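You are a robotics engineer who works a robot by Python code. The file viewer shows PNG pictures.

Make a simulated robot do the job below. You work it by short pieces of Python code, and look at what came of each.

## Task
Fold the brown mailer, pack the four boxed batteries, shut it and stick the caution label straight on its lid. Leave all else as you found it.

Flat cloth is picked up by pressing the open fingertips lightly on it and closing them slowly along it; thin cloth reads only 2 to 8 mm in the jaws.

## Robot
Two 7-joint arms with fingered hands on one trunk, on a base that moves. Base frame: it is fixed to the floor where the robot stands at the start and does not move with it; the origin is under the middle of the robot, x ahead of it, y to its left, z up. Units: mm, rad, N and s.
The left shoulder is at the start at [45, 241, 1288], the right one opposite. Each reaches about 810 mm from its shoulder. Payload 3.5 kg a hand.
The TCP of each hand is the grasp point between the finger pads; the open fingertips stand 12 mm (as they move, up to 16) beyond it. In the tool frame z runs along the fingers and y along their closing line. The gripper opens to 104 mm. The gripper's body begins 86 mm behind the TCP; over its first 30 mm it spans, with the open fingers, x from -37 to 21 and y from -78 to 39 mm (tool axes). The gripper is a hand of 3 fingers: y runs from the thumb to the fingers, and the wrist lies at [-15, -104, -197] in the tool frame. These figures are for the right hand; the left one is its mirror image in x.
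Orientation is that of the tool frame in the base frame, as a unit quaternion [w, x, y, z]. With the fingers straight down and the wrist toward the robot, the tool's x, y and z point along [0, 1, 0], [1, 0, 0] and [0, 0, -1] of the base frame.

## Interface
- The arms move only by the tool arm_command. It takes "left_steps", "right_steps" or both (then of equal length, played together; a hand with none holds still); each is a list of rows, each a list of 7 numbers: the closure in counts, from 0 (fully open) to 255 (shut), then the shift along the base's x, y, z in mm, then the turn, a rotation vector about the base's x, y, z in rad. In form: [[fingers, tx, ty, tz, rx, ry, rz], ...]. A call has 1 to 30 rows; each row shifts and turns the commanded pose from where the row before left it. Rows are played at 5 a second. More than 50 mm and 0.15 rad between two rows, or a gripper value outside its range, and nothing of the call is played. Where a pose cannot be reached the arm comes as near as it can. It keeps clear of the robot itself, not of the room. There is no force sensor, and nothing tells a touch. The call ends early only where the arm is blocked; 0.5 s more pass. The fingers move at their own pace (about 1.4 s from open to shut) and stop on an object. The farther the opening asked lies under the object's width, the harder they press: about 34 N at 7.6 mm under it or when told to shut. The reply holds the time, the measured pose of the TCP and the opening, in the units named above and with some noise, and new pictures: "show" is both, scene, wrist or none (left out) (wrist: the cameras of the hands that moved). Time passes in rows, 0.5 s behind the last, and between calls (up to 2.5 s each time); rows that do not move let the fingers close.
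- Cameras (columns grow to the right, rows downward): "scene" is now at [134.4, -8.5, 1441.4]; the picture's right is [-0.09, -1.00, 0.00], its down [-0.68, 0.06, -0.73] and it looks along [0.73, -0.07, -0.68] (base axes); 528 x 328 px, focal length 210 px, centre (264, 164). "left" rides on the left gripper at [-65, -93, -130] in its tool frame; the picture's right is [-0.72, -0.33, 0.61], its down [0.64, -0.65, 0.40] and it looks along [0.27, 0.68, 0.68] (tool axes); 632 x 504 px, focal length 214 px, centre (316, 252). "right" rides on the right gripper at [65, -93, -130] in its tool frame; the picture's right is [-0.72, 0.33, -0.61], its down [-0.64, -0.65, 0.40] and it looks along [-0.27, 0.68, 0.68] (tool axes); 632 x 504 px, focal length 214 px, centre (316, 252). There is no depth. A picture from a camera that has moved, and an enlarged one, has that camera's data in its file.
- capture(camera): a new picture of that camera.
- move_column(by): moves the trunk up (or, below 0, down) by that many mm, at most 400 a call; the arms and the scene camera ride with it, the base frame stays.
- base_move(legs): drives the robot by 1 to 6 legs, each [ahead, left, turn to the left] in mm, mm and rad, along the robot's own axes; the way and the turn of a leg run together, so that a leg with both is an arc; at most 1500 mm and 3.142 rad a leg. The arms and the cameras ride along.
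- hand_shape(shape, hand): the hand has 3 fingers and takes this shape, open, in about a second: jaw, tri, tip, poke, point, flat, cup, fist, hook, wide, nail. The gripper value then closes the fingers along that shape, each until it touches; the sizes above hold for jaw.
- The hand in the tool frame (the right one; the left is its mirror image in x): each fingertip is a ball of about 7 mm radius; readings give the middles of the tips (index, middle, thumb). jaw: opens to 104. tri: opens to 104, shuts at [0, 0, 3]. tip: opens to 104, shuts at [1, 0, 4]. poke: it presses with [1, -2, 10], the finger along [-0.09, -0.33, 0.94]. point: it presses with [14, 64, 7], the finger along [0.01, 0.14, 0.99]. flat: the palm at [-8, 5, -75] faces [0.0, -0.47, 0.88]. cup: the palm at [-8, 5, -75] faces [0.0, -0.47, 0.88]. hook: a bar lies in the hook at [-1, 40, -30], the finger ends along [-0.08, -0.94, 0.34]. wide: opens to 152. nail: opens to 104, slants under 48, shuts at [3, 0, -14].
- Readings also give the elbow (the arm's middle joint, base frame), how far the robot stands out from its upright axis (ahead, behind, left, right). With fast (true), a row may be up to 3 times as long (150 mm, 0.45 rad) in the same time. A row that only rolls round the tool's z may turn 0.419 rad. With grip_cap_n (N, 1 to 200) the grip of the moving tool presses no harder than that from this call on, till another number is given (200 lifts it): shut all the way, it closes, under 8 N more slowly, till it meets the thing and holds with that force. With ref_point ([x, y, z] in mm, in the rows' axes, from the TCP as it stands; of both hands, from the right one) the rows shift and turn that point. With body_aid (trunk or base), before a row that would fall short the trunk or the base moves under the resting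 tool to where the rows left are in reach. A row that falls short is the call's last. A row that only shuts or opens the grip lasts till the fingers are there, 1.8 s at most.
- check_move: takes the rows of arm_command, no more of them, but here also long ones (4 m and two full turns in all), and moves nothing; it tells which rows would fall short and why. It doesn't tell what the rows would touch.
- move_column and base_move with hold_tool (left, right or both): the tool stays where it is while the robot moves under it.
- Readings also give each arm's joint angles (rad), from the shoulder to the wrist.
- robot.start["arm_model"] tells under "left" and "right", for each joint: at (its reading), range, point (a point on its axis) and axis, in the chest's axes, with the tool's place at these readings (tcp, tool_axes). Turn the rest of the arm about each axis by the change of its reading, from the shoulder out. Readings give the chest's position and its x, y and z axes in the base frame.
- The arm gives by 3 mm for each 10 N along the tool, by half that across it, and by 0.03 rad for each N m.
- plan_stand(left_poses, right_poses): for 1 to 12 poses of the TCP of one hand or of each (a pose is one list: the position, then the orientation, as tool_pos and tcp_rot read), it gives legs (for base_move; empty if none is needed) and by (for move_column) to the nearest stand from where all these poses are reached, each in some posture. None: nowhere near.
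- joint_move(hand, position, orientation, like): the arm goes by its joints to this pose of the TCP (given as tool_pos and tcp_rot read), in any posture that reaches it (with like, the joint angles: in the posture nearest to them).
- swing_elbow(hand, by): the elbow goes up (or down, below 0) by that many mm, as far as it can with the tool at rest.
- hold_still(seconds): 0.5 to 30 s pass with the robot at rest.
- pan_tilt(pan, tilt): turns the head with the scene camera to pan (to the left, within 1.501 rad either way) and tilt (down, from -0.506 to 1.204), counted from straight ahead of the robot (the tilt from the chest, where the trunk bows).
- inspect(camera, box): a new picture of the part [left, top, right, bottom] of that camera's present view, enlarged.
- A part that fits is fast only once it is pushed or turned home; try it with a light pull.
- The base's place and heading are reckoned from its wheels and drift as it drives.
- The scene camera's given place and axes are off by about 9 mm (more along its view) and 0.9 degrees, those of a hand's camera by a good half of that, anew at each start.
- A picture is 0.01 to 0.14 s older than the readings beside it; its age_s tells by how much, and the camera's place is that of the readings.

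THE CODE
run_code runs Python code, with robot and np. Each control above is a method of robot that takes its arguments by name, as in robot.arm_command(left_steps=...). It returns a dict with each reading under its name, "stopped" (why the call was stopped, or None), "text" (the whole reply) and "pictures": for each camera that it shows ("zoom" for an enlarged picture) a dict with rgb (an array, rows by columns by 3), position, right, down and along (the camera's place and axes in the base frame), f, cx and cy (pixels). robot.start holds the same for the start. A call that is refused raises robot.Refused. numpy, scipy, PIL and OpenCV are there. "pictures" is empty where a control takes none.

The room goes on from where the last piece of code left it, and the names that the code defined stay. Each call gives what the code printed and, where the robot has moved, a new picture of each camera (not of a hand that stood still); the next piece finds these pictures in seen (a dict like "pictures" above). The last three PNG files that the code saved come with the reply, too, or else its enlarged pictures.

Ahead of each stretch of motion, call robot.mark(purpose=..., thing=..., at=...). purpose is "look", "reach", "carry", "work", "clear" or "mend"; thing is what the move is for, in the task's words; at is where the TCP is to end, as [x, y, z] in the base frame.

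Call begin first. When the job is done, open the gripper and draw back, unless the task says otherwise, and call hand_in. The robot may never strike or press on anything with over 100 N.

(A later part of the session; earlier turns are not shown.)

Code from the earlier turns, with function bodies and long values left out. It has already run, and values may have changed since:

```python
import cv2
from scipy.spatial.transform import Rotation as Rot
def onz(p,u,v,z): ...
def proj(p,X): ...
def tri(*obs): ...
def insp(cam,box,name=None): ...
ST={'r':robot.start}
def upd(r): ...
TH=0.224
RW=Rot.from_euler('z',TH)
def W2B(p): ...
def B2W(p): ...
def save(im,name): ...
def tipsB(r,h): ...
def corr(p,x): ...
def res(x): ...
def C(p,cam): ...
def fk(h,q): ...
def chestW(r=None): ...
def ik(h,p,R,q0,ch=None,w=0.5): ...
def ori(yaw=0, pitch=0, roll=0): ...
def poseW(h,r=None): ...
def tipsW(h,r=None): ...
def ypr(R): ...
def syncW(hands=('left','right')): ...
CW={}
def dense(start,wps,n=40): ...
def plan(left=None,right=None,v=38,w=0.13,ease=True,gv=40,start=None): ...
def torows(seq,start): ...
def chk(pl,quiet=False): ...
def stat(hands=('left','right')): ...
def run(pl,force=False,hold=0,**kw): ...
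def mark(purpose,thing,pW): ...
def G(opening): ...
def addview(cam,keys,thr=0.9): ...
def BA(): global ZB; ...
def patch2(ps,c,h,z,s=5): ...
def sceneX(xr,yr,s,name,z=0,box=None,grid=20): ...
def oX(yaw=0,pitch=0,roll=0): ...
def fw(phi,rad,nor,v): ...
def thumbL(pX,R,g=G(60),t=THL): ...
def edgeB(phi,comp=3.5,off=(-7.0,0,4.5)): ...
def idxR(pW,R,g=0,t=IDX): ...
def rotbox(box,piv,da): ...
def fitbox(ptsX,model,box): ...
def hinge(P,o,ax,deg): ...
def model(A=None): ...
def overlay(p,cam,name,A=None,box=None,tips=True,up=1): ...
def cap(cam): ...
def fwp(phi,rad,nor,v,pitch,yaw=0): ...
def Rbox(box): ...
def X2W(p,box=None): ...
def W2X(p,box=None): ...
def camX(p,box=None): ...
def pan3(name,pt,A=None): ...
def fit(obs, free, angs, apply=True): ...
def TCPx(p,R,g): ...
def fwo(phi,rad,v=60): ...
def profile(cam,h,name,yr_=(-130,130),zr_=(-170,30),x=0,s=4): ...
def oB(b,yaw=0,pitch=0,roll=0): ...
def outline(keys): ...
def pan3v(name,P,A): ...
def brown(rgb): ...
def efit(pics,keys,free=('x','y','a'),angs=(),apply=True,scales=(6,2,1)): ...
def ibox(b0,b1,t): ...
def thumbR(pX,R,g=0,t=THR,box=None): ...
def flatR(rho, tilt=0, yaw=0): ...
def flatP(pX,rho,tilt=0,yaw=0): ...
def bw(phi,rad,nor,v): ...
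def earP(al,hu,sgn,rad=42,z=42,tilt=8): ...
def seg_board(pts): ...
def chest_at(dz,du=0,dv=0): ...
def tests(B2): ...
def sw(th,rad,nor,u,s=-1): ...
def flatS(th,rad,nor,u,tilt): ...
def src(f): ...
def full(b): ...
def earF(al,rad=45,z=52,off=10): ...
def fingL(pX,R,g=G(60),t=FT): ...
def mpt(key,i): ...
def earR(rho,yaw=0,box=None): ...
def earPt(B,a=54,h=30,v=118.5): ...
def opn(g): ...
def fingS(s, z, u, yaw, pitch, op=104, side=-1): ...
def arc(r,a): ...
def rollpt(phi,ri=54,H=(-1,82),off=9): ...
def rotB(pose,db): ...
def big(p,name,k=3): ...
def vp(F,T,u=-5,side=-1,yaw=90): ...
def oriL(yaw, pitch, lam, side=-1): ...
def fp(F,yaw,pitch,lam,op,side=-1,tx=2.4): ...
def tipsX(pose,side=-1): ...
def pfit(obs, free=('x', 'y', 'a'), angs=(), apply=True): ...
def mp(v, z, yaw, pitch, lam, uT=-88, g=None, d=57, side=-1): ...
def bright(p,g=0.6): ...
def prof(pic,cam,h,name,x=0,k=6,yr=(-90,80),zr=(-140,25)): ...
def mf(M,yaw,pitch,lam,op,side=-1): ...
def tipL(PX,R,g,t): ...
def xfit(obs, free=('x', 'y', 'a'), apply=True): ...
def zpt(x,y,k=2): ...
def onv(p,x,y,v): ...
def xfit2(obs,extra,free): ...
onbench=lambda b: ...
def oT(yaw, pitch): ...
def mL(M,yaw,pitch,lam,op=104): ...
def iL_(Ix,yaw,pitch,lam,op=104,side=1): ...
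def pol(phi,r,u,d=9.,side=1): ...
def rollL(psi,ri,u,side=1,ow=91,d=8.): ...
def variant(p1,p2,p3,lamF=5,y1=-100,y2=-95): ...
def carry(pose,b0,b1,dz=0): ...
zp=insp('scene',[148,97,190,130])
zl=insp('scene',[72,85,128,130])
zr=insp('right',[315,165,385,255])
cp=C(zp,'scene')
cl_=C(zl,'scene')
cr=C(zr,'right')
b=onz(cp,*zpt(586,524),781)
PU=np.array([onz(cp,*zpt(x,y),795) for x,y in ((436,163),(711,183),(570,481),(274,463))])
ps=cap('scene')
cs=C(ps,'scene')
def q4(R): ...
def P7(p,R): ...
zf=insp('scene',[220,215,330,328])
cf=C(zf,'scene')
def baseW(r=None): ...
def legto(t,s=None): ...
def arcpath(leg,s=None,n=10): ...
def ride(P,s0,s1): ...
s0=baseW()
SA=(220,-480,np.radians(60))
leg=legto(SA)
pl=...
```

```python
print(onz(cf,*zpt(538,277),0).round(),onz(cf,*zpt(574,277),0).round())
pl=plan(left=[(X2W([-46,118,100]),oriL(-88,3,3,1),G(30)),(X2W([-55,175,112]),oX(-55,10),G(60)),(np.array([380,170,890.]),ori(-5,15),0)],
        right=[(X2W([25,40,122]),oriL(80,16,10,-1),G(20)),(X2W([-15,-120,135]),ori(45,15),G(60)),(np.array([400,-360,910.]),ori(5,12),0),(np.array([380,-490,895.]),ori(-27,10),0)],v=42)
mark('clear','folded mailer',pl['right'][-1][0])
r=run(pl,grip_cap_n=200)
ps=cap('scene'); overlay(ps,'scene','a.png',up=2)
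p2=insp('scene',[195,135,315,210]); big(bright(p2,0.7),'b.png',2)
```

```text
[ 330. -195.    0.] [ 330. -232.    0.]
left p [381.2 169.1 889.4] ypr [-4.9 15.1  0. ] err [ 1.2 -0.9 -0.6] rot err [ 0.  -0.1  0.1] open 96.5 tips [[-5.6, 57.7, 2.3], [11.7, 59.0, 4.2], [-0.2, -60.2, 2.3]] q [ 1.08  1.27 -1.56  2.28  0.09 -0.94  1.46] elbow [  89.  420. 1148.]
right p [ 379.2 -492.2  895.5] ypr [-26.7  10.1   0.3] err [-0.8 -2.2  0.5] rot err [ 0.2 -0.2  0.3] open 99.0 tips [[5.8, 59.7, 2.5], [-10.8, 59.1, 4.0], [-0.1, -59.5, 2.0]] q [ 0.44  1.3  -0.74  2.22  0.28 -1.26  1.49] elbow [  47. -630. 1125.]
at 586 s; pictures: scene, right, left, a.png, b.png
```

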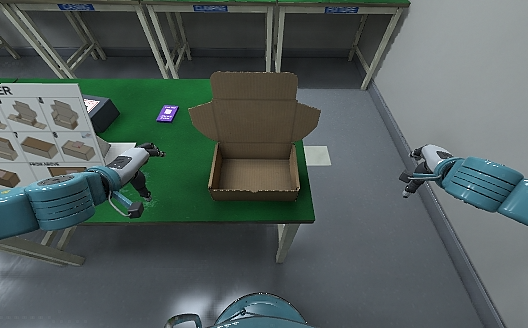

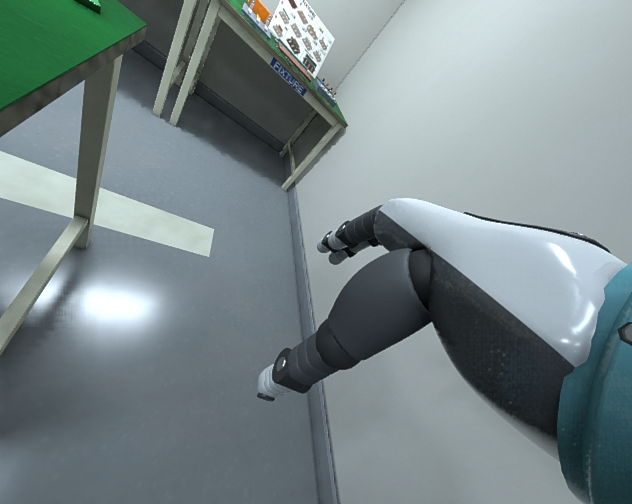

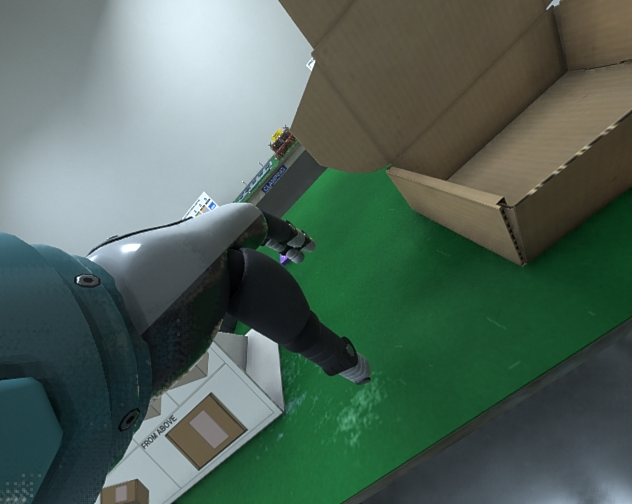

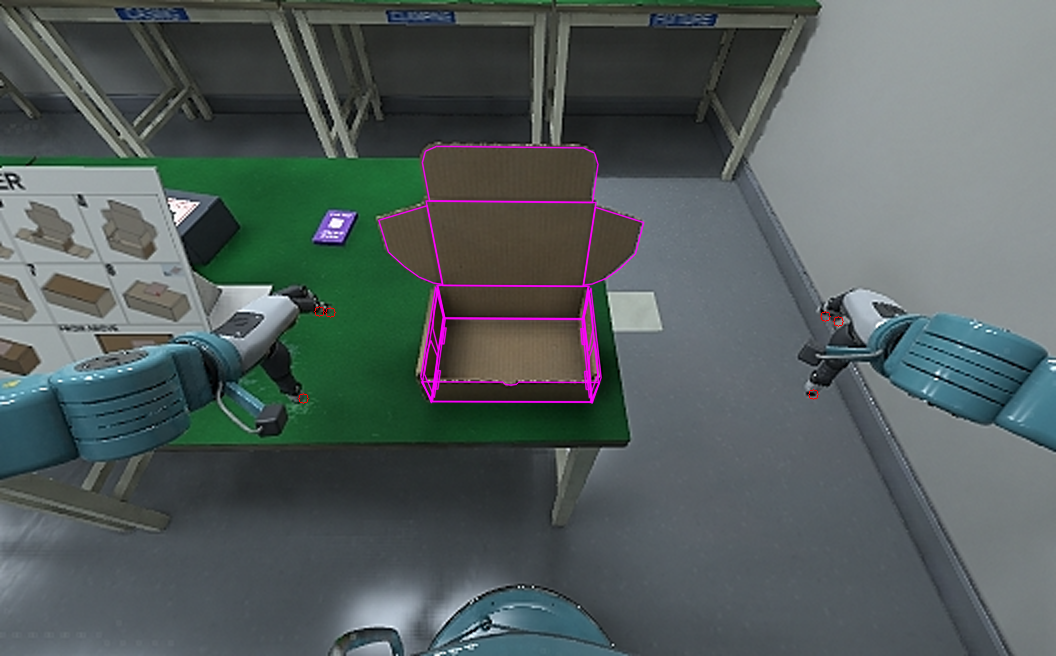

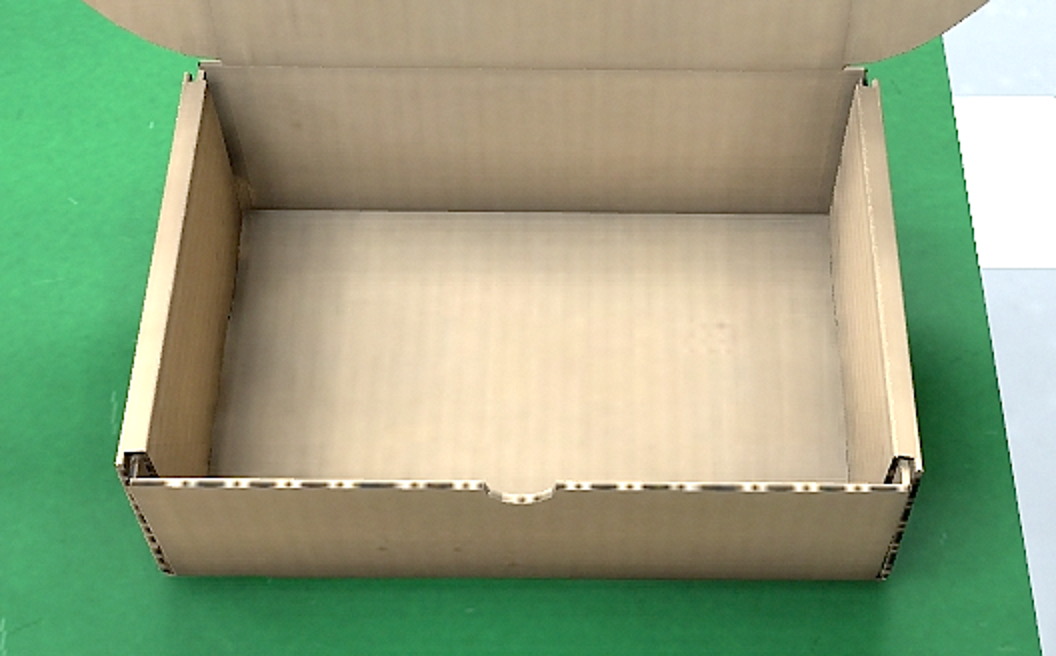

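```python
def drive(legs,**kw):
    s0=baseW(); r=upd(robot.base_move(legs=legs,**kw)); s1=baseW()
    for h in ('left','right'):
        p,R,g=CW[h]; CW[h]=(ride(p,s0,s1),Rot.from_euler('z',s1[2]-s0[2])*R,g)
    print('base',np.round(s1[:2]),round(np.degrees(s1[2]),1)); stat(); return r
mark('reach','green boxed battery',[899,-164,793])
r=drive([legto(SA)])
ps=cap('scene'); overlay(ps,'scene','a.png',up=2); pr=cap('right'); big(pr,'b.png',2)
```

```text
base [ 227. -480.] 60.3
left p [210.7  47.2 888.4] ypr [55.1 14.9 -0. ] err [ 1.2 -0.5 -1.6] rot err [-0.1  0.1 -0.4] open 96.5 tips [[-5.6, 57.7, 2.3], [11.7, 59.0, 4.2], [-0.2, -60.2, 2.3]] q [ 1.08  1.27 -1.56  2.28  0.09 -0.94  1.47] elbow [-151.  -82. 1149.]
right p [ 784.  -284.8  895.3] ypr [33.3 10.   0.2] err [ 0.4 -6.9  0.3] rot err [ 0.1  0.1 -0.1] open 99.0 tips [[5.8, 59.7, 2.5], [-10.8, 59.1, 4.0], [-0.1, -59.5, 2.0]] q [ 0.44  1.3  -0.74  2.22  0.28 -1.26  1.49] elbow [ 735. -643. 1127.]
at 593 s; pictures: scene, right, left, a.png, b.png
```

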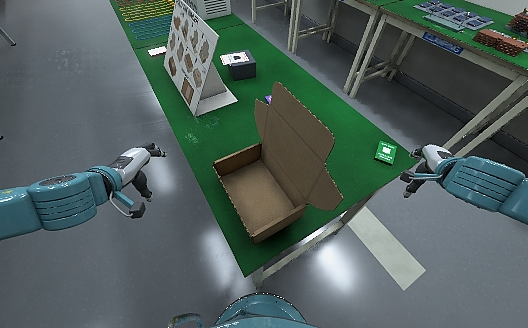

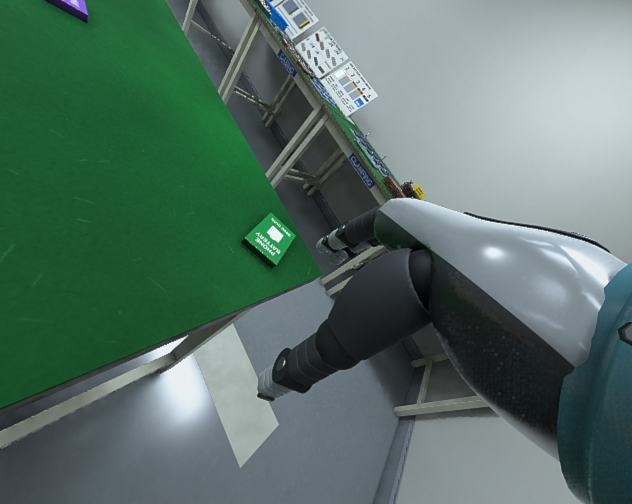

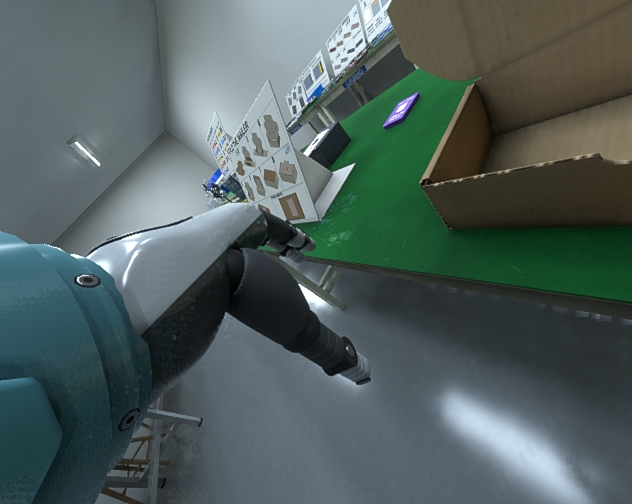

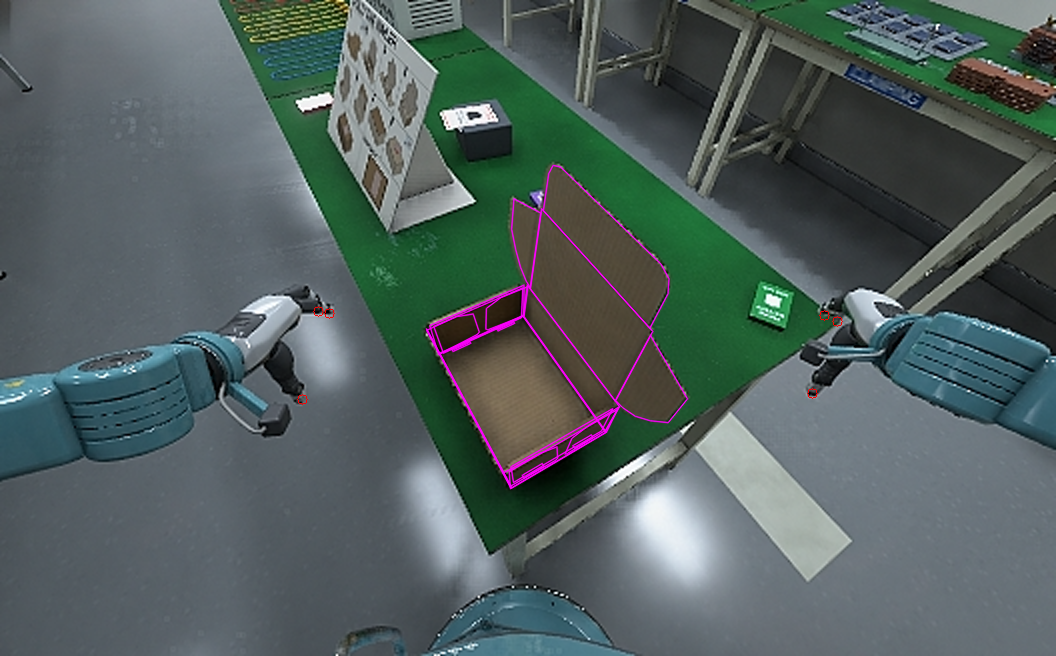

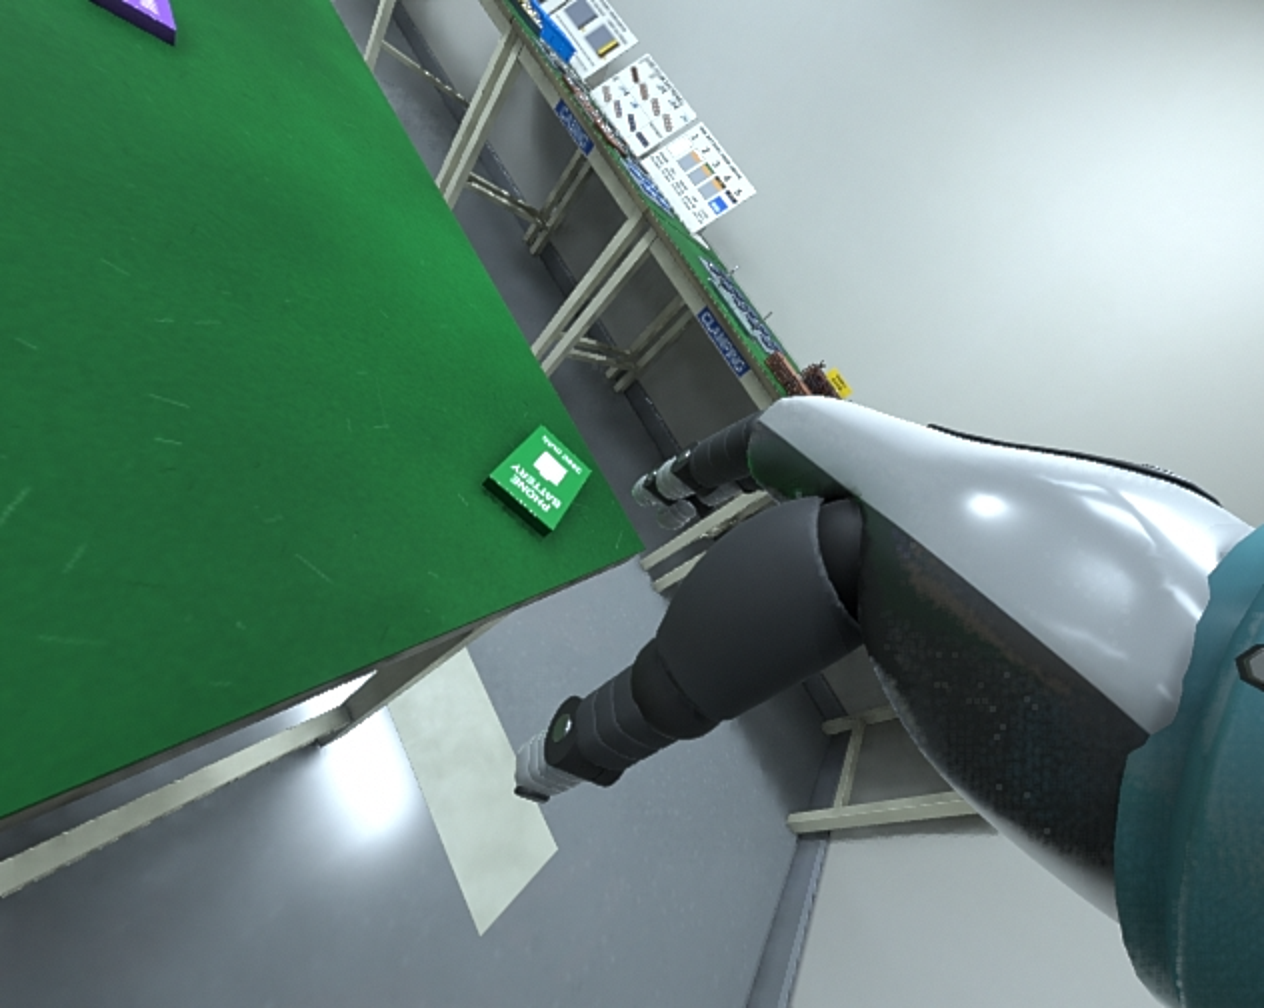

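```python
zg=insp('scene',[366,135,406,170]); big(zg,'a.png',2)
zh=insp('right',[235,205,305,273]); big(zh,'b.png',2)
zl2=insp('scene',[140,35,270,116]); big(zl2,'c.png',2)
```

```text
at 597 s; pictures: a.png, b.png, c.png
```

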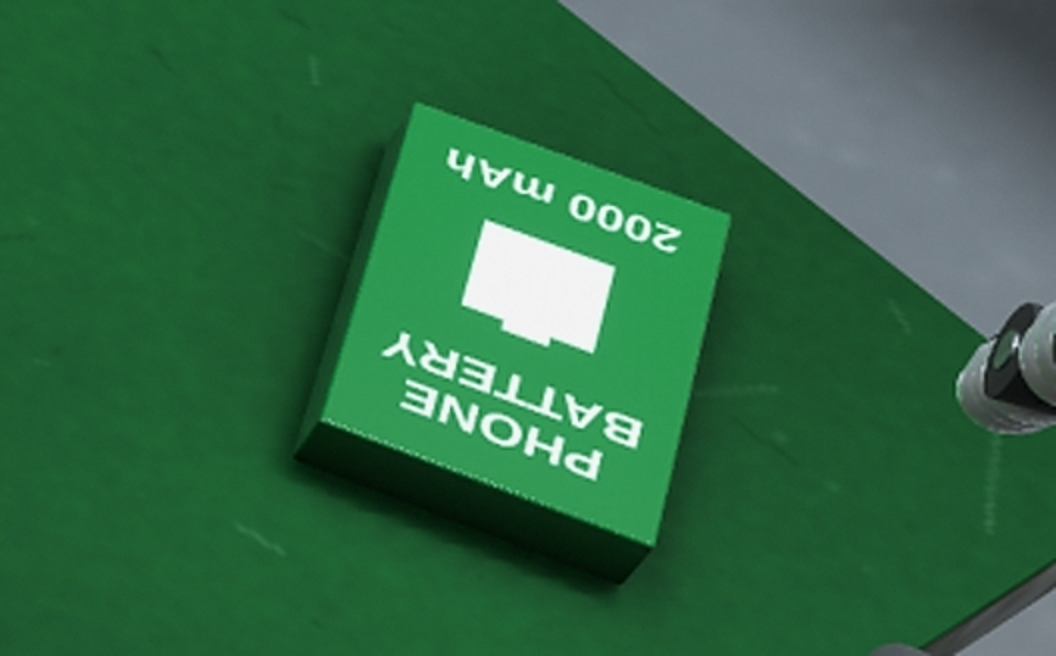

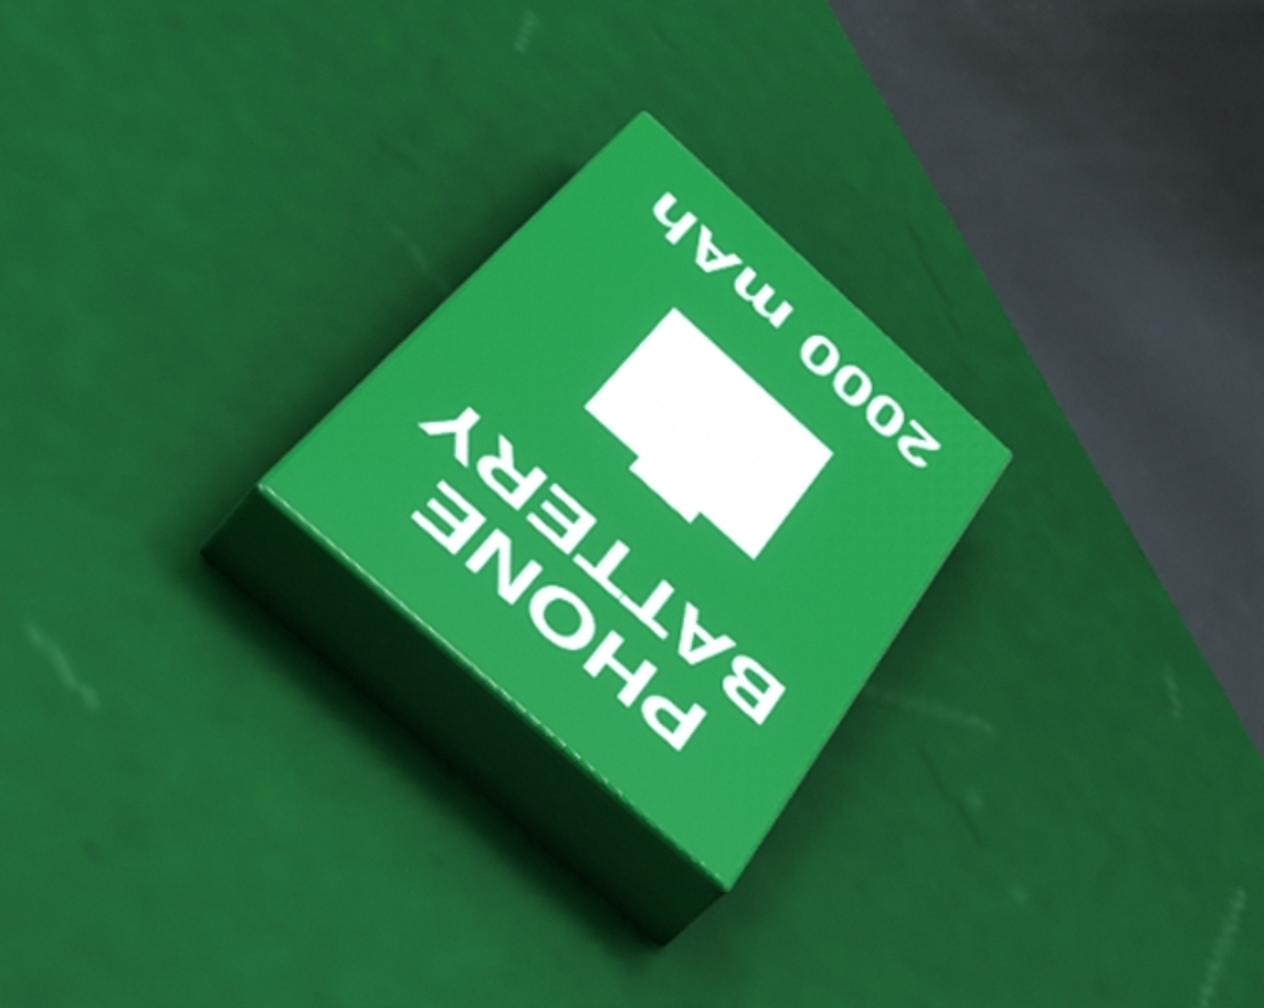

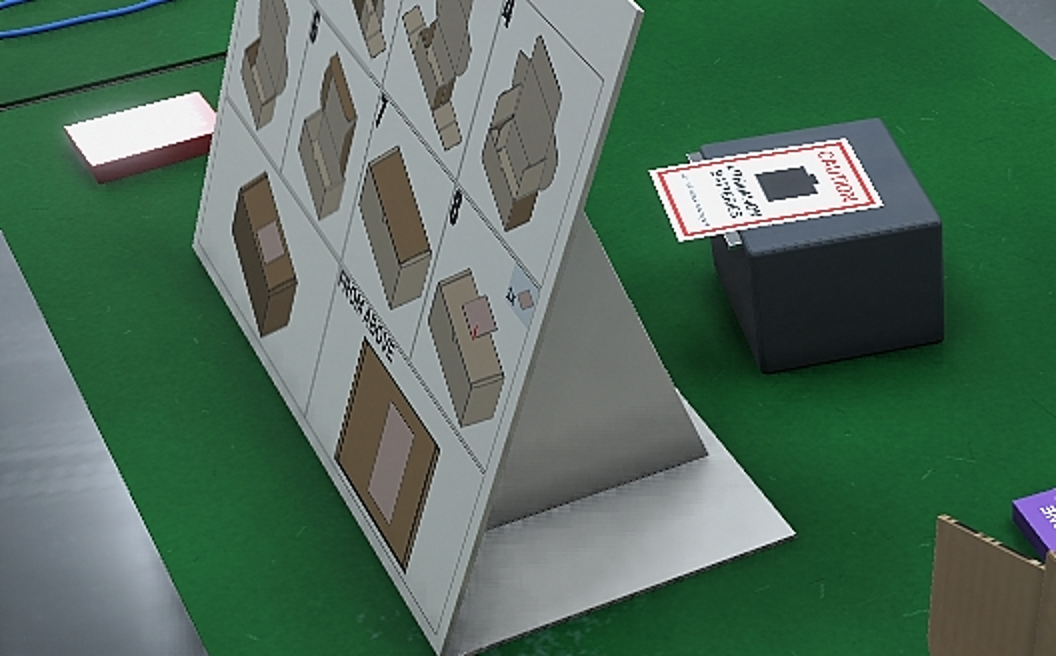

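```python
cg=C(zg,'scene'); ch=C(zh,'right')
S=[(416,102),(731,215),(655,547),(323,420)]; H=[(645,111),(1013,455),(726,890),(259,485)]
GR=[]
for s,h in zip(S,H):
    X,e=tri((cg,*zpt(*s)),(ch,*zpt(*h))); GR.append(X); print(X.round(1),e,onz(cg,*zpt(*s),795).round(1),onz(ch,*zpt(*h),795).round(1))
print('bottom',tri((cg,*zpt(293,458)),(ch,*zpt(201,551))),tri((cg,*zpt(622,585)),(ch,*zpt(663,946))))
GR=np.array(GR); print(GR.mean(0))
for i in range(4):
    d=GR[(i+1)%4]-GR[i]; print(np.linalg.norm(d).round(1),np.degrees(np.arctan2(d[1],d[0])).round(1))
zl3=insp('scene',[215,45,265,83]); big(zl3,'a.png',2); cl3=C(zl3,'scene'); cl2=C(zl2,'scene')
for nm,(x,y) in dict(strut=(708,456),foot=(797,535),boardBR=(437,652),boardBL=(194,245),standNR=(762,374),standFR=(943,341),red1=(100,184)).items(): print(nm,onz(cl2,*zpt(x,y),782).round())
```

```text
[ 928.7 -114.8  787.7] [0.2, 0.2] [ 920.9 -117.7  795. ] [ 919.7 -120.7  795. ]
[ 962.3 -163.9  785.1] [0.1, 0.1] [ 950.8 -166.9  795. ] [ 949.2 -169.5  795. ]
[ 888.3 -209.6  782.7] [0.6, 0.6] [ 876.6 -212.2  795. ] [ 875.2 -214.2  795. ]
[ 852.1 -161.5  788.7] [0.6, 0.6] [ 846.8 -163.1  795. ] [ 845.9 -165.6  795. ]
bottom (array([ 852.534, -161.083,  776.436]), [0.5, 0.5]) (array([ 887.319, -210.013,  771.941]), [0.5, 0.5])
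[ 907.865 -162.436  786.068]
59.5 -55.6
87.0 -148.3
60.5 127.0
89.7 31.3
strut [568. 426. 782.]
foot [581. 342. 782.]
boardBR [388. 348. 782.]
boardBL [380. 768. 782.]
standNR [626. 480. 782.]
standFR [732. 458. 782.]
red1 [347. 867. 782.]
at 599 s; pictures: a.png
```

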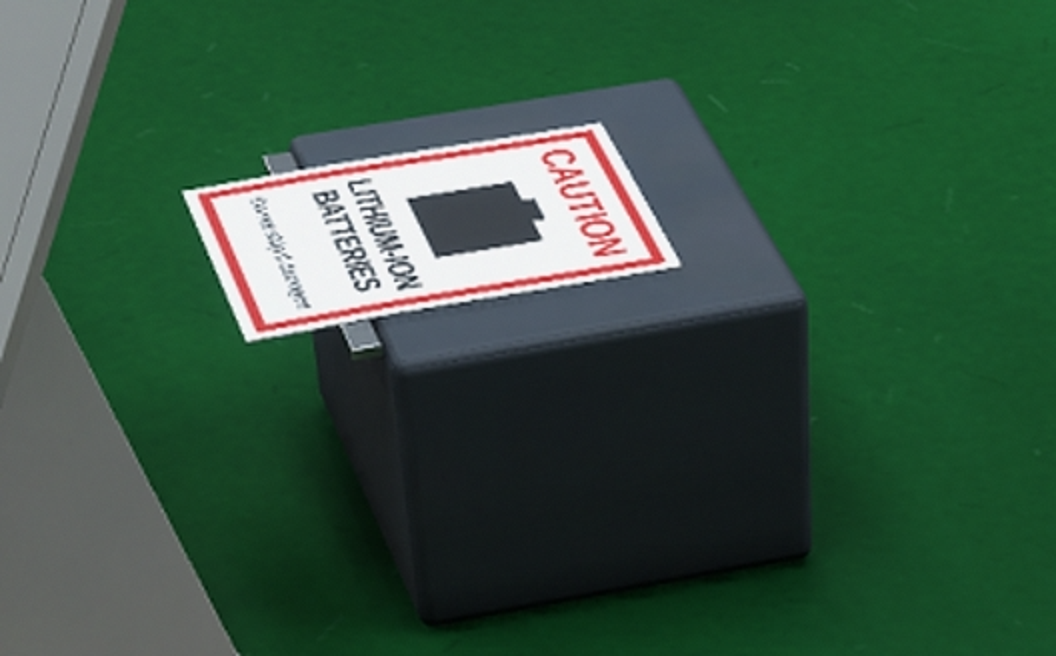

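```python
syncW()
gC=np.array([898.2,-166.2,793.5]); Rg=ori(31.4,0,0)
pl=plan(right=[(gC+[-25,-25,70],ori(32,4),0),(gC+[0,0,35],Rg,0)],v=36)
print(chk(plan(right=[(gC+[-25,-25,70],ori(32,4),0),(gC+[0,0,35],Rg,0),(gC,Rg,0)])))
mark('reach','green boxed battery',gC)
r=run(pl)
pr=cap('right')
def drawbat(p,cam,c,ang,name,z0=781,h=13,up=2):
    q=C(p,cam); im=np.ascontiguousarray(cv2.resize(np.asarray(p['rgb']).astype('uint8'),None,fx=up,fy=up,interpolation=cv2.INTER_CUBIC))
    Rz=Rot.from_euler('z',ang,degrees=True)
    for z in (z0,z0+h):
        P=Rz.apply([[43.4,28.7,0],[43.4,-28.7,0],[-43.4,-28.7,0],[-43.4,28.7,0]])+[c[0],c[1],z]
        uv=(proj(q,P)+.5)*up-.5; cv2.polylines(im,[np.round(uv*8).astype('int32')],True,(255,0,255),1,cv2.LINE_AA,3)
    save(im,name)
z=insp('right',[270,250,430,400]); drawbat(z,'right',gC,31.4,'a.png')
z2=insp('scene',[360,110,440,180]); drawbat(z2,'scene',gC,31.4,'b.png')
```

```text
check: every row is in reach
right fingertips at the last pose, as now bent (base frame): [[1118.0, -489.0, 791.0], [1130.0, -501.0, 790.0], [1038.0, -575.0, 792.0]]
True
right p [ 899.3 -168.2  828.8] ypr [31.3 -0.   0.1] err [ 1.1 -2.   0.3] rot err [ 0.1  0.1 -0.1] open 99.0 tips [[5.8, 59.7, 2.5], [-10.8, 59.1, 4.0], [-0.1, -59.5, 2.0]] q [ 0.86  0.77 -0.78  1.22  0.51 -1.06  0.89] elbow [ 718. -496. 1060.]
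at 607 s; pictures: scene, right, a.png, b.png
```

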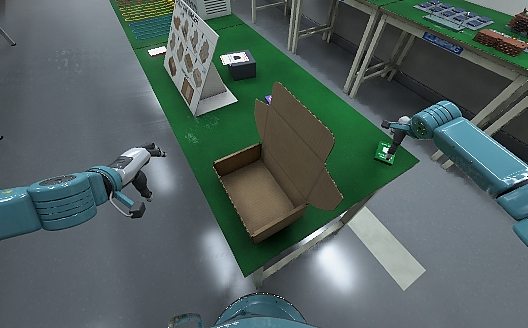

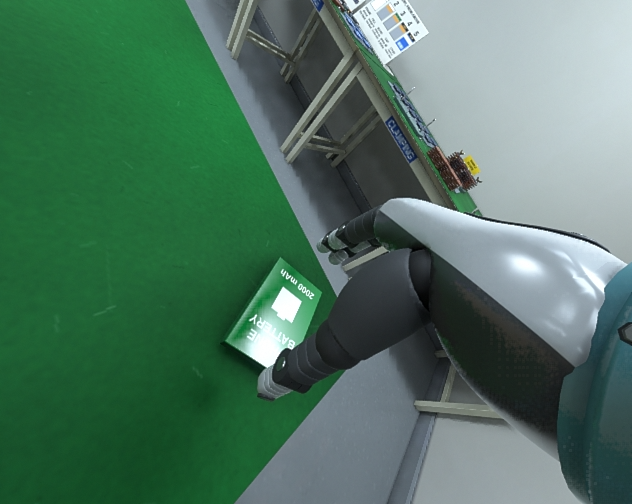

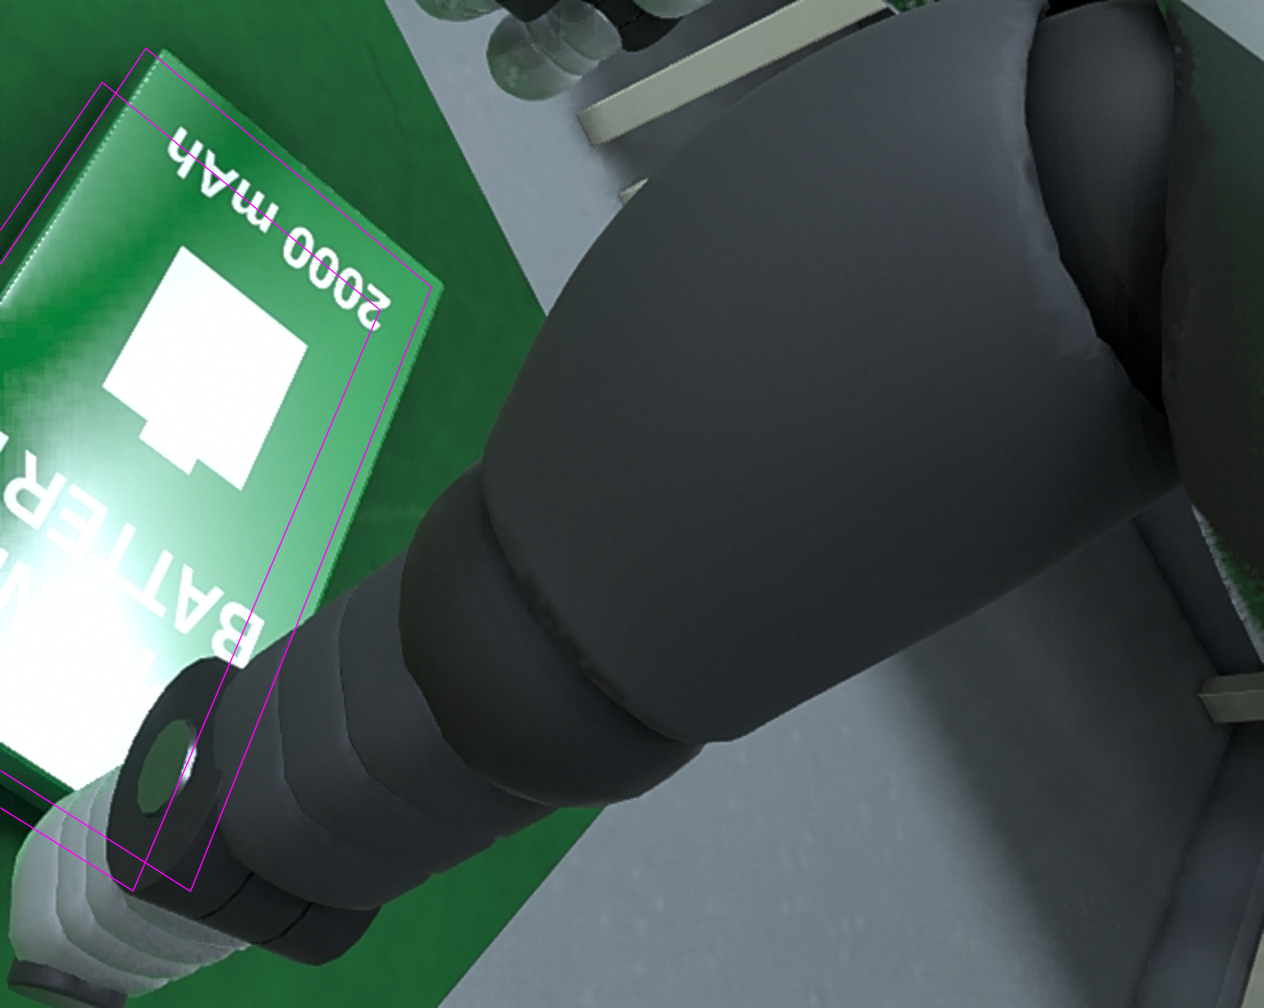

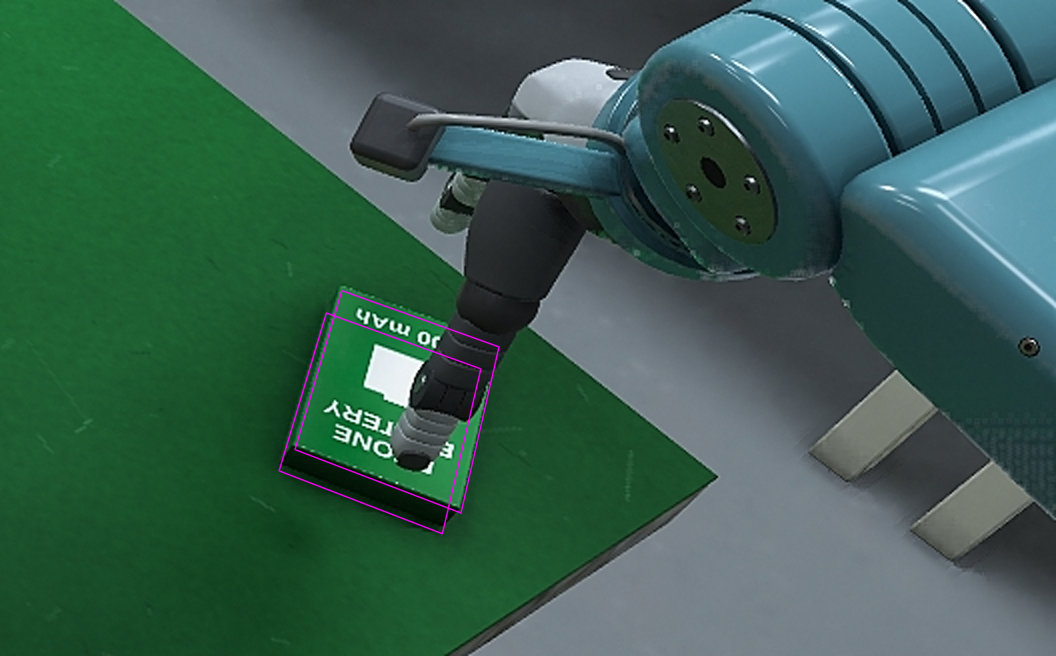

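```python
g0=gC+[0.5,0.3,-0.3]
r=run(plan(right=[(g0,Rg,0)],v=16))
r=run({'right':[(g0,Rg,G(70))]},grip_cap_n=15,hold=1)
print(tipsW('right').round(1))
mark('carry','green boxed battery',X2W([0,-42,14]))
r=run(plan(right=[(g0+[0,0,25],Rg,G(70)),(g0+[-25,-30,75],ori(31,3),G(70))],v=25))
z=insp('right',[230,220,400,420]); big(z,'a.png',2)
```

```text
right p [ 899.9 -166.4  793.2] ypr [31.3 -0.   0. ] err [ 1.2 -0.5  0. ] rot err [ 0.   0.  -0.1] open 99.0 tips [[5.8, 59.7, 2.5], [-10.8, 59.1, 4.0], [-0.1, -59.5, 2.0]] q [ 0.85  0.72 -0.82  1.11  0.49 -0.95  0.9 ] elbow [ 710. -487. 1049.]
right p [ 899.7 -166.4  793. ] ypr [31.3 -0.   0. ] err [ 1.  -0.5 -0.2] rot err [ 0.   0.  -0.1] open 83.5 tips [[5.4, 49.7, 4.2], [-11.1, 50.3, 4.2], [0.3, -47.1, 2.7]] q [ 0.85  0.72 -0.82  1.11  0.49 -0.95  0.91] elbow [ 710. -487. 1049.]
[[ 939.4 -136.   788.8]
 [ 948.5 -149.8  788.8]
 [ 859.3 -190.6  790.3]]
right p [ 874.1 -195.   868.4] ypr [30.9  3.3  0.3] err [0.4 0.9 0.2] rot err [ 0.4 -0.1 -0.1] open 82.4 tips [[5.4, 49.7, 4.2], [-10.6, 50.4, 3.7], [0.3, -47.1, 2.7]] q [ 0.77  0.93 -0.75  1.57  0.48 -1.18  1.05] elbow [ 730. -542. 1073.]
at 616 s; pictures: scene, right, a.png
```

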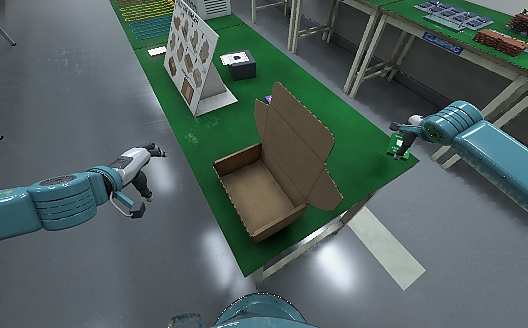

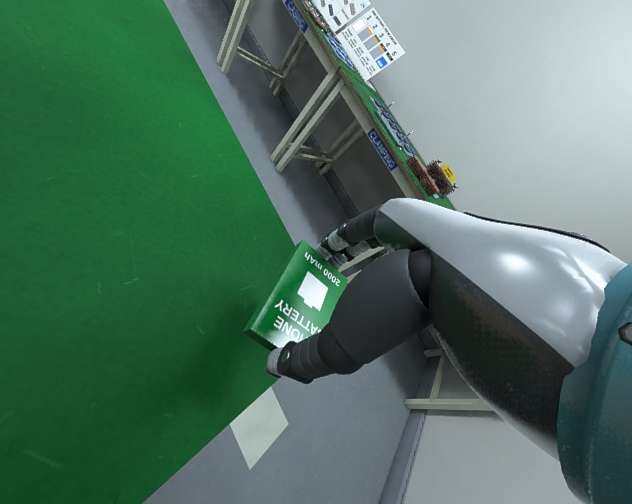

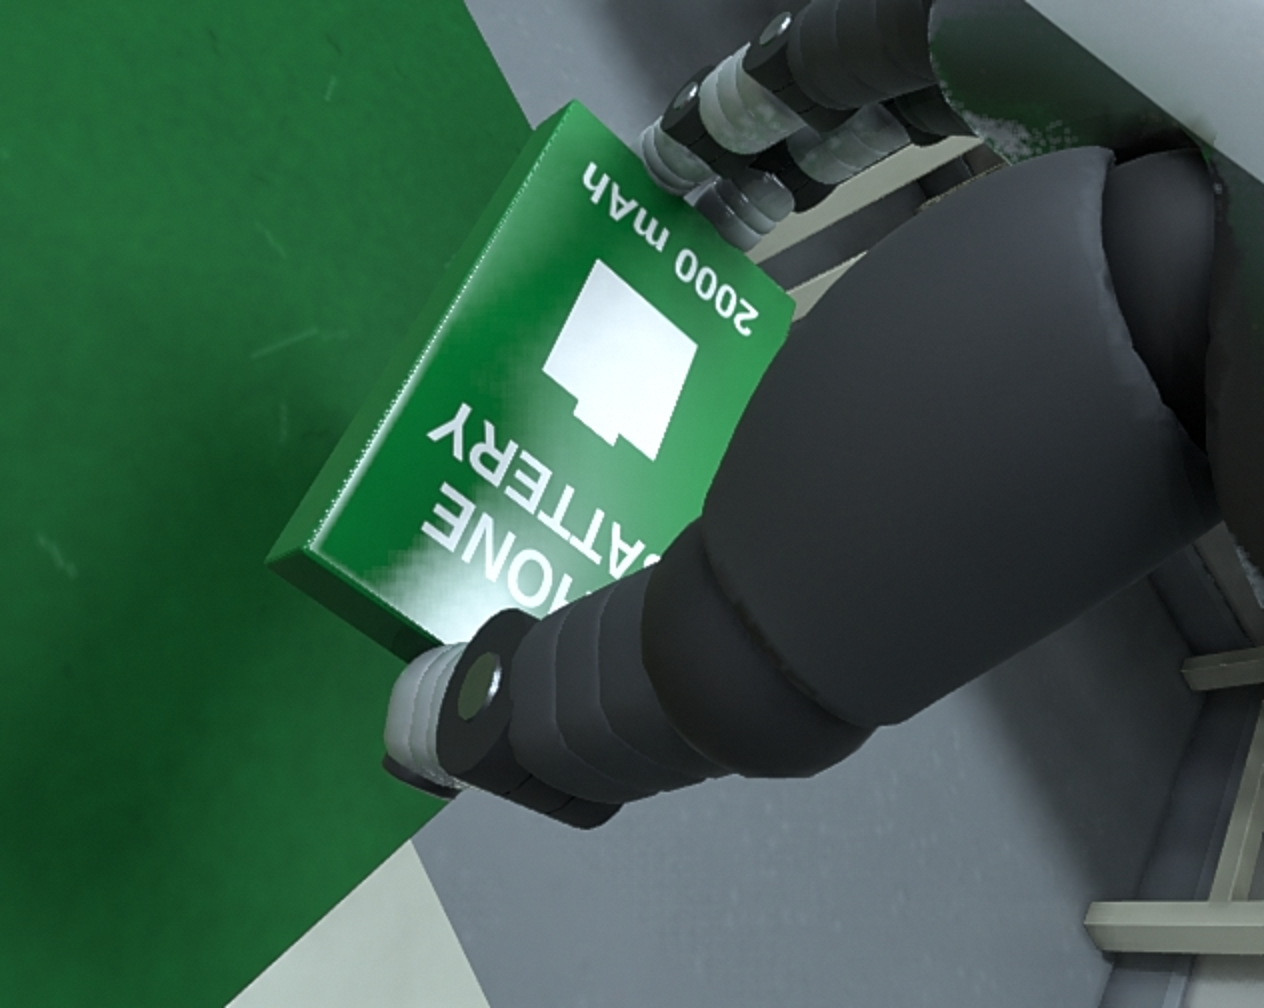

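```python
s0=baseW(); SC=(45,-170,np.radians(-15)); leg=legto(SC); print(leg)
pRc=np.array([800,-285,895.]); RRc=ori(45,3)
camR=pRc+RRc.apply([65,-93,-130]); pL_,RL_,_=CW['left']; camL=pL_+RL_.apply([-65,-93,-130]); fl=pL_+RL_.apply([0,70,0])
for s in arcpath(leg)[::1]: print(np.round(s[:2]),round(np.degrees(s[2])),'R',ride(pRc,s0,s).round(),'cam',ride(camR,s0,s).round(),'L',ride(pL_,s0,s).round(),'fing',ride(fl,s0,s).round(),'cam',ride(camL,s0,s).round(), 'leg',np.hypot(s[0]-330,s[1]+213).round())
# reach test at the new stand with my own arm model
c0,A0=chestW(); 
def chest_at(s): 
    Rz=Rot.from_euler('z',s[2]-baseW()[2]).as_matrix(); c,A=chestW(); return ride(c,baseW(),s),Rz@A
ch1=chest_at(SC); qL=np.array(ST['r']['left_joint angles'])
for lam in (10,15,20):
    q,e,pts=ik('left',[729.5,267,793.5],oriL(-4.7,0,lam,1),qL,ch1); print(lam,q.round(2),round(e,1),'elbow',pts[3].round(),'wrist',pts[5].round(),'board',round(seg_board(pts)))
```

```text
[-52.35030680351608, 383.0292274300843, -1.3137993877991494]
[ 227. -480.] 60 R [ 800. -285.  895.] cam [ 684. -310. 1020.] L [211.  47. 888.] fing [249. 103. 906.] cam [193. -91. 990.] leg 286.0
[ 192. -463.] 53 R [ 786. -345.  895.] cam [ 667. -354. 1020.] L [245.  62. 888.] fing [291. 111. 906.] cam [210. -73. 990.] leg 286.0
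[ 160. -442.] 45 R [ 764. -403.  895.] cam [ 645. -396. 1020.] L [281.  71. 888.] fing [333. 115. 906.] cam [228. -58. 990.] leg 285.0
[ 131. -417.] 38 R [ 734. -457.  895.] cam [ 618. -435. 1020.] L [318.  76. 888.] fing [375. 113. 906.] cam [249. -45. 990.] leg 285.0
[ 105. -388.] 30 R [ 698. -507.  895.] cam [ 585. -470. 1020.] L [355.  76. 888.] fing [417. 105. 906.] cam [271. -35. 990.] leg 285.0
[  83. -356.] 23 R [ 656. -551.  895.] cam [ 549. -500. 1020.] L [392.  71. 888.] fing [457.  92. 906.] cam [294. -27. 990.] leg 285.0
[  66. -321.] 15 R [ 608. -590.  895.] cam [ 508. -525. 1020.] L [428.  62. 888.] fing [495.  73. 906.] cam [318. -23. 990.] leg 286.0
[  53. -285.] 8 R [ 555. -622.  895.] cam [ 465. -545. 1020.] L [462.  48. 888.] fing [530.  50. 906.] cam [342. -22. 990.] leg 286.0
[  45. -247.] 0 R [ 499. -647.  895.] cam [ 420. -559. 1020.] L [495.  29. 888.] fing [562.  23. 906.] cam [366. -25. 990.] leg 287.0
[  43. -208.] -7 R [ 440. -665.  895.] cam [ 373. -566. 1020.] L [524.   6. 888.] fing [590.  -9. 906.] cam [390. -30. 990.] leg 287.0
[  45. -170.] -15 R [ 379. -674.  895.] cam [ 326. -568. 1020.] L [551. -20. 888.] fing [614. -43. 906.] cam [412. -38. 990.] leg 288.0
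10 [ 1.04  1.04 -1.32  0.9   1.21 -0.49  0.18] 0.0 elbow [ 372.  250. 1113.] wrist [624. 256. 990.] board 81
15 [ 1.14  1.05 -1.53  0.96  1.02 -0.48  0.43] 0.0 elbow [ 378.  249. 1123.] wrist [622. 239. 988.] board 91
20 [ 1.19  1.04 -1.62  1.    0.83 -0.52  0.61] 0.0 elbow [ 382.  247. 1127.] wrist [621. 223. 984.] board 102
at 616 s; pictures: none, as the robot has not moved
```

```python
s0=baseW()
pLt=np.array([440,205,880.]); RLt=oriL(-5,8,12,1)
pLn=ride(pLt,SC,s0); RLn=Rot.from_euler('z',s0[2]-SC[2])*RLt
pl=plan(left=[(pLn,RLn,0)],right=[(pRc,RRc,G(70))],v=40)
for s in arcpath(leg)[::2]: print('L',ride(pLn,s0,s).round(),ride(pLn+RLn.apply([0,70,0]),s0,s).round(),ride(pLn+RLn.apply([-65,-93,-130]),s0,s).round())
r=run(pl)
if r is not None:
    r=drive([legto(SC)])
    ps=cap('scene'); overlay(ps,'scene','a.png',up=2)
```

```text
L [-35.  -3. 880.] [-12.  63. 890.] [  14. -135.  980.]
L [ 31.  87. 880.] [ 70. 144. 890.] [ 43. -53. 980.]
L [117. 157. 880.] [170. 201. 890.] [ 93.  18. 980.]
L [219. 201. 880.] [282. 231. 890.] [160.  73. 980.]
L [329. 218. 880.] [398. 230. 890.] [239. 110. 980.]
L [440. 205. 880.] [509. 199. 890.] [324. 124. 980.]
left p [-33.6  -1.  880.4] ypr [71.7  8.3 11.8] err [1.8 1.6 0.4] rot err [ 0.1 -0.1 -0.3] open 96.5 tips [[-5.6, 57.7, 2.3], [11.7, 59.0, 4.2], [-0.2, -60.2, 2.3]] q [ 0.87  1.9  -1.71  2.45 -0.21 -0.85  1.71] elbow [-234. -204. 1262.]
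right p [ 801.2 -286.   894.7] ypr [45.2  3.3 -0.1] err [ 1.2 -1.  -0.3] rot err [ 0.1 -0.3  0.2] open 82.2 tips [[5.4, 49.7, 4.2], [-10.8, 51.0, 3.5], [0.6, -46.6, 2.6]] q [ 0.49  1.38 -0.72  2.1   0.58 -1.01  1.18] elbow [ 739. -650. 1152.]
base [  42. -171.] -15.1
left p [437.7 200.6 881.5] ypr [-3.5  8.1 11.8] err [-0.2 -3.1  1.5] rot err [-0.   0.1 -0.1] open 96.5 tips [[-5.6, 57.7, 2.3], [11.7, 59.0, 4.2], [-0.2, -60.2, 2.3]] q [ 0.87  1.9  -1.71  2.45 -0.21 -0.85  1.71] elbow [ 191.  346. 1262.]
right p [ 373.  -679.5  895.1] ypr [-30.2   3.1  -0. ] err [-3.  -3.6  0.1] rot err [-0.1 -0.1  0.1] open 82.7 tips [[5.4, 49.7, 4.2], [-10.8, 51.0, 3.5], [0.4, -47.1, 3.3]] q [ 0.49  1.38 -0.72  2.1   0.59 -1.01  1.18] elbow [   6. -712. 1152.]
at 626 s; pictures: scene, right, left, a.png
```

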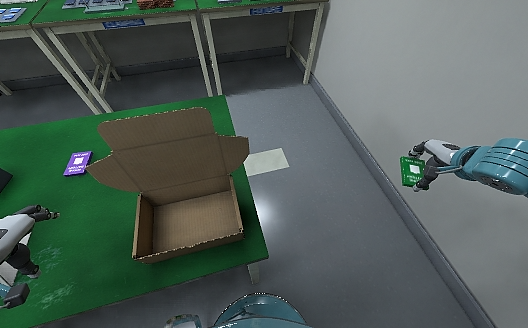

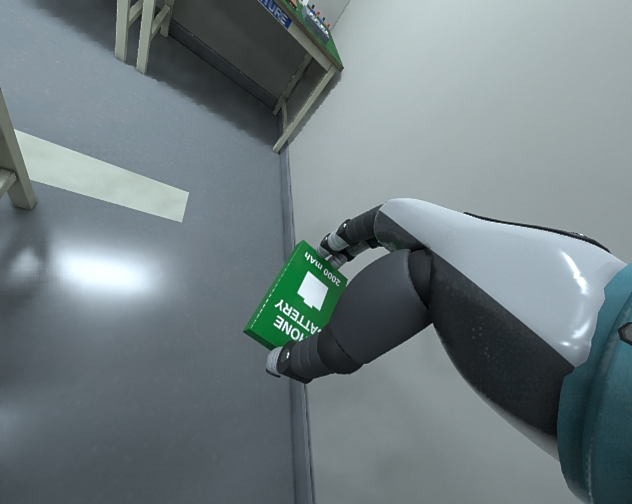

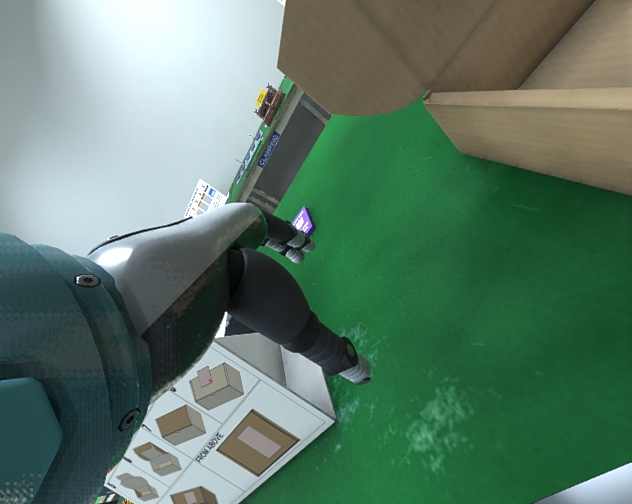

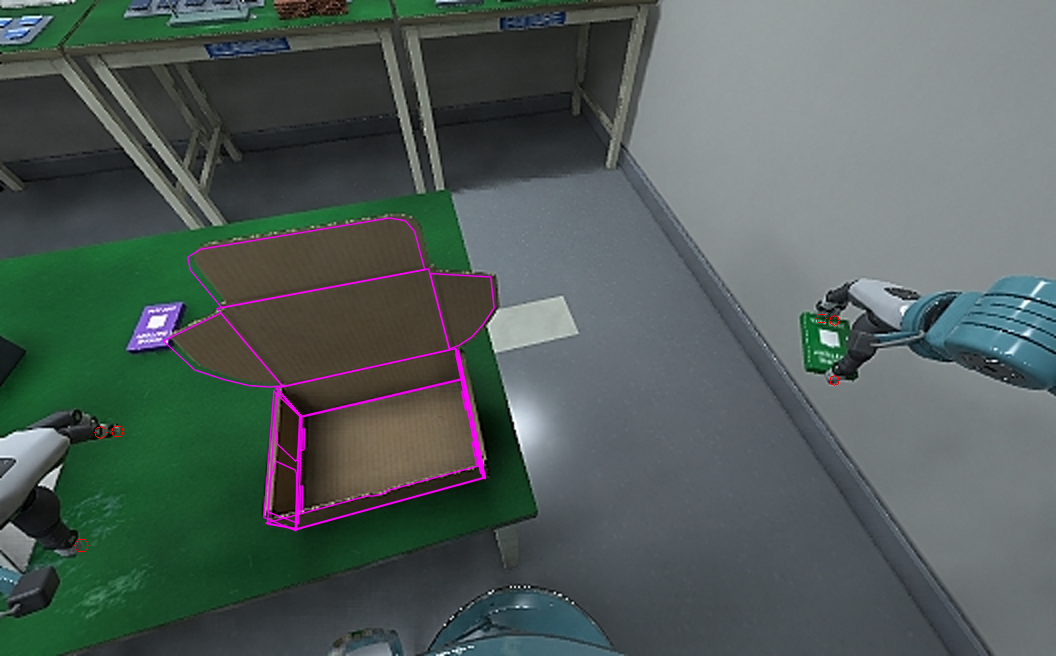

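```python
syncW()
zp=insp('scene',[55,143,101,183]); big(zp,'a.png',2)
zb=insp('scene',[125,165,255,272]); overlay(zb,'scene','b.png',up=2)
zg=insp('right',[230,220,400,420]); big(zg,'c.png',2)
```

```text
at 630 s; pictures: a.png, b.png, c.png
```

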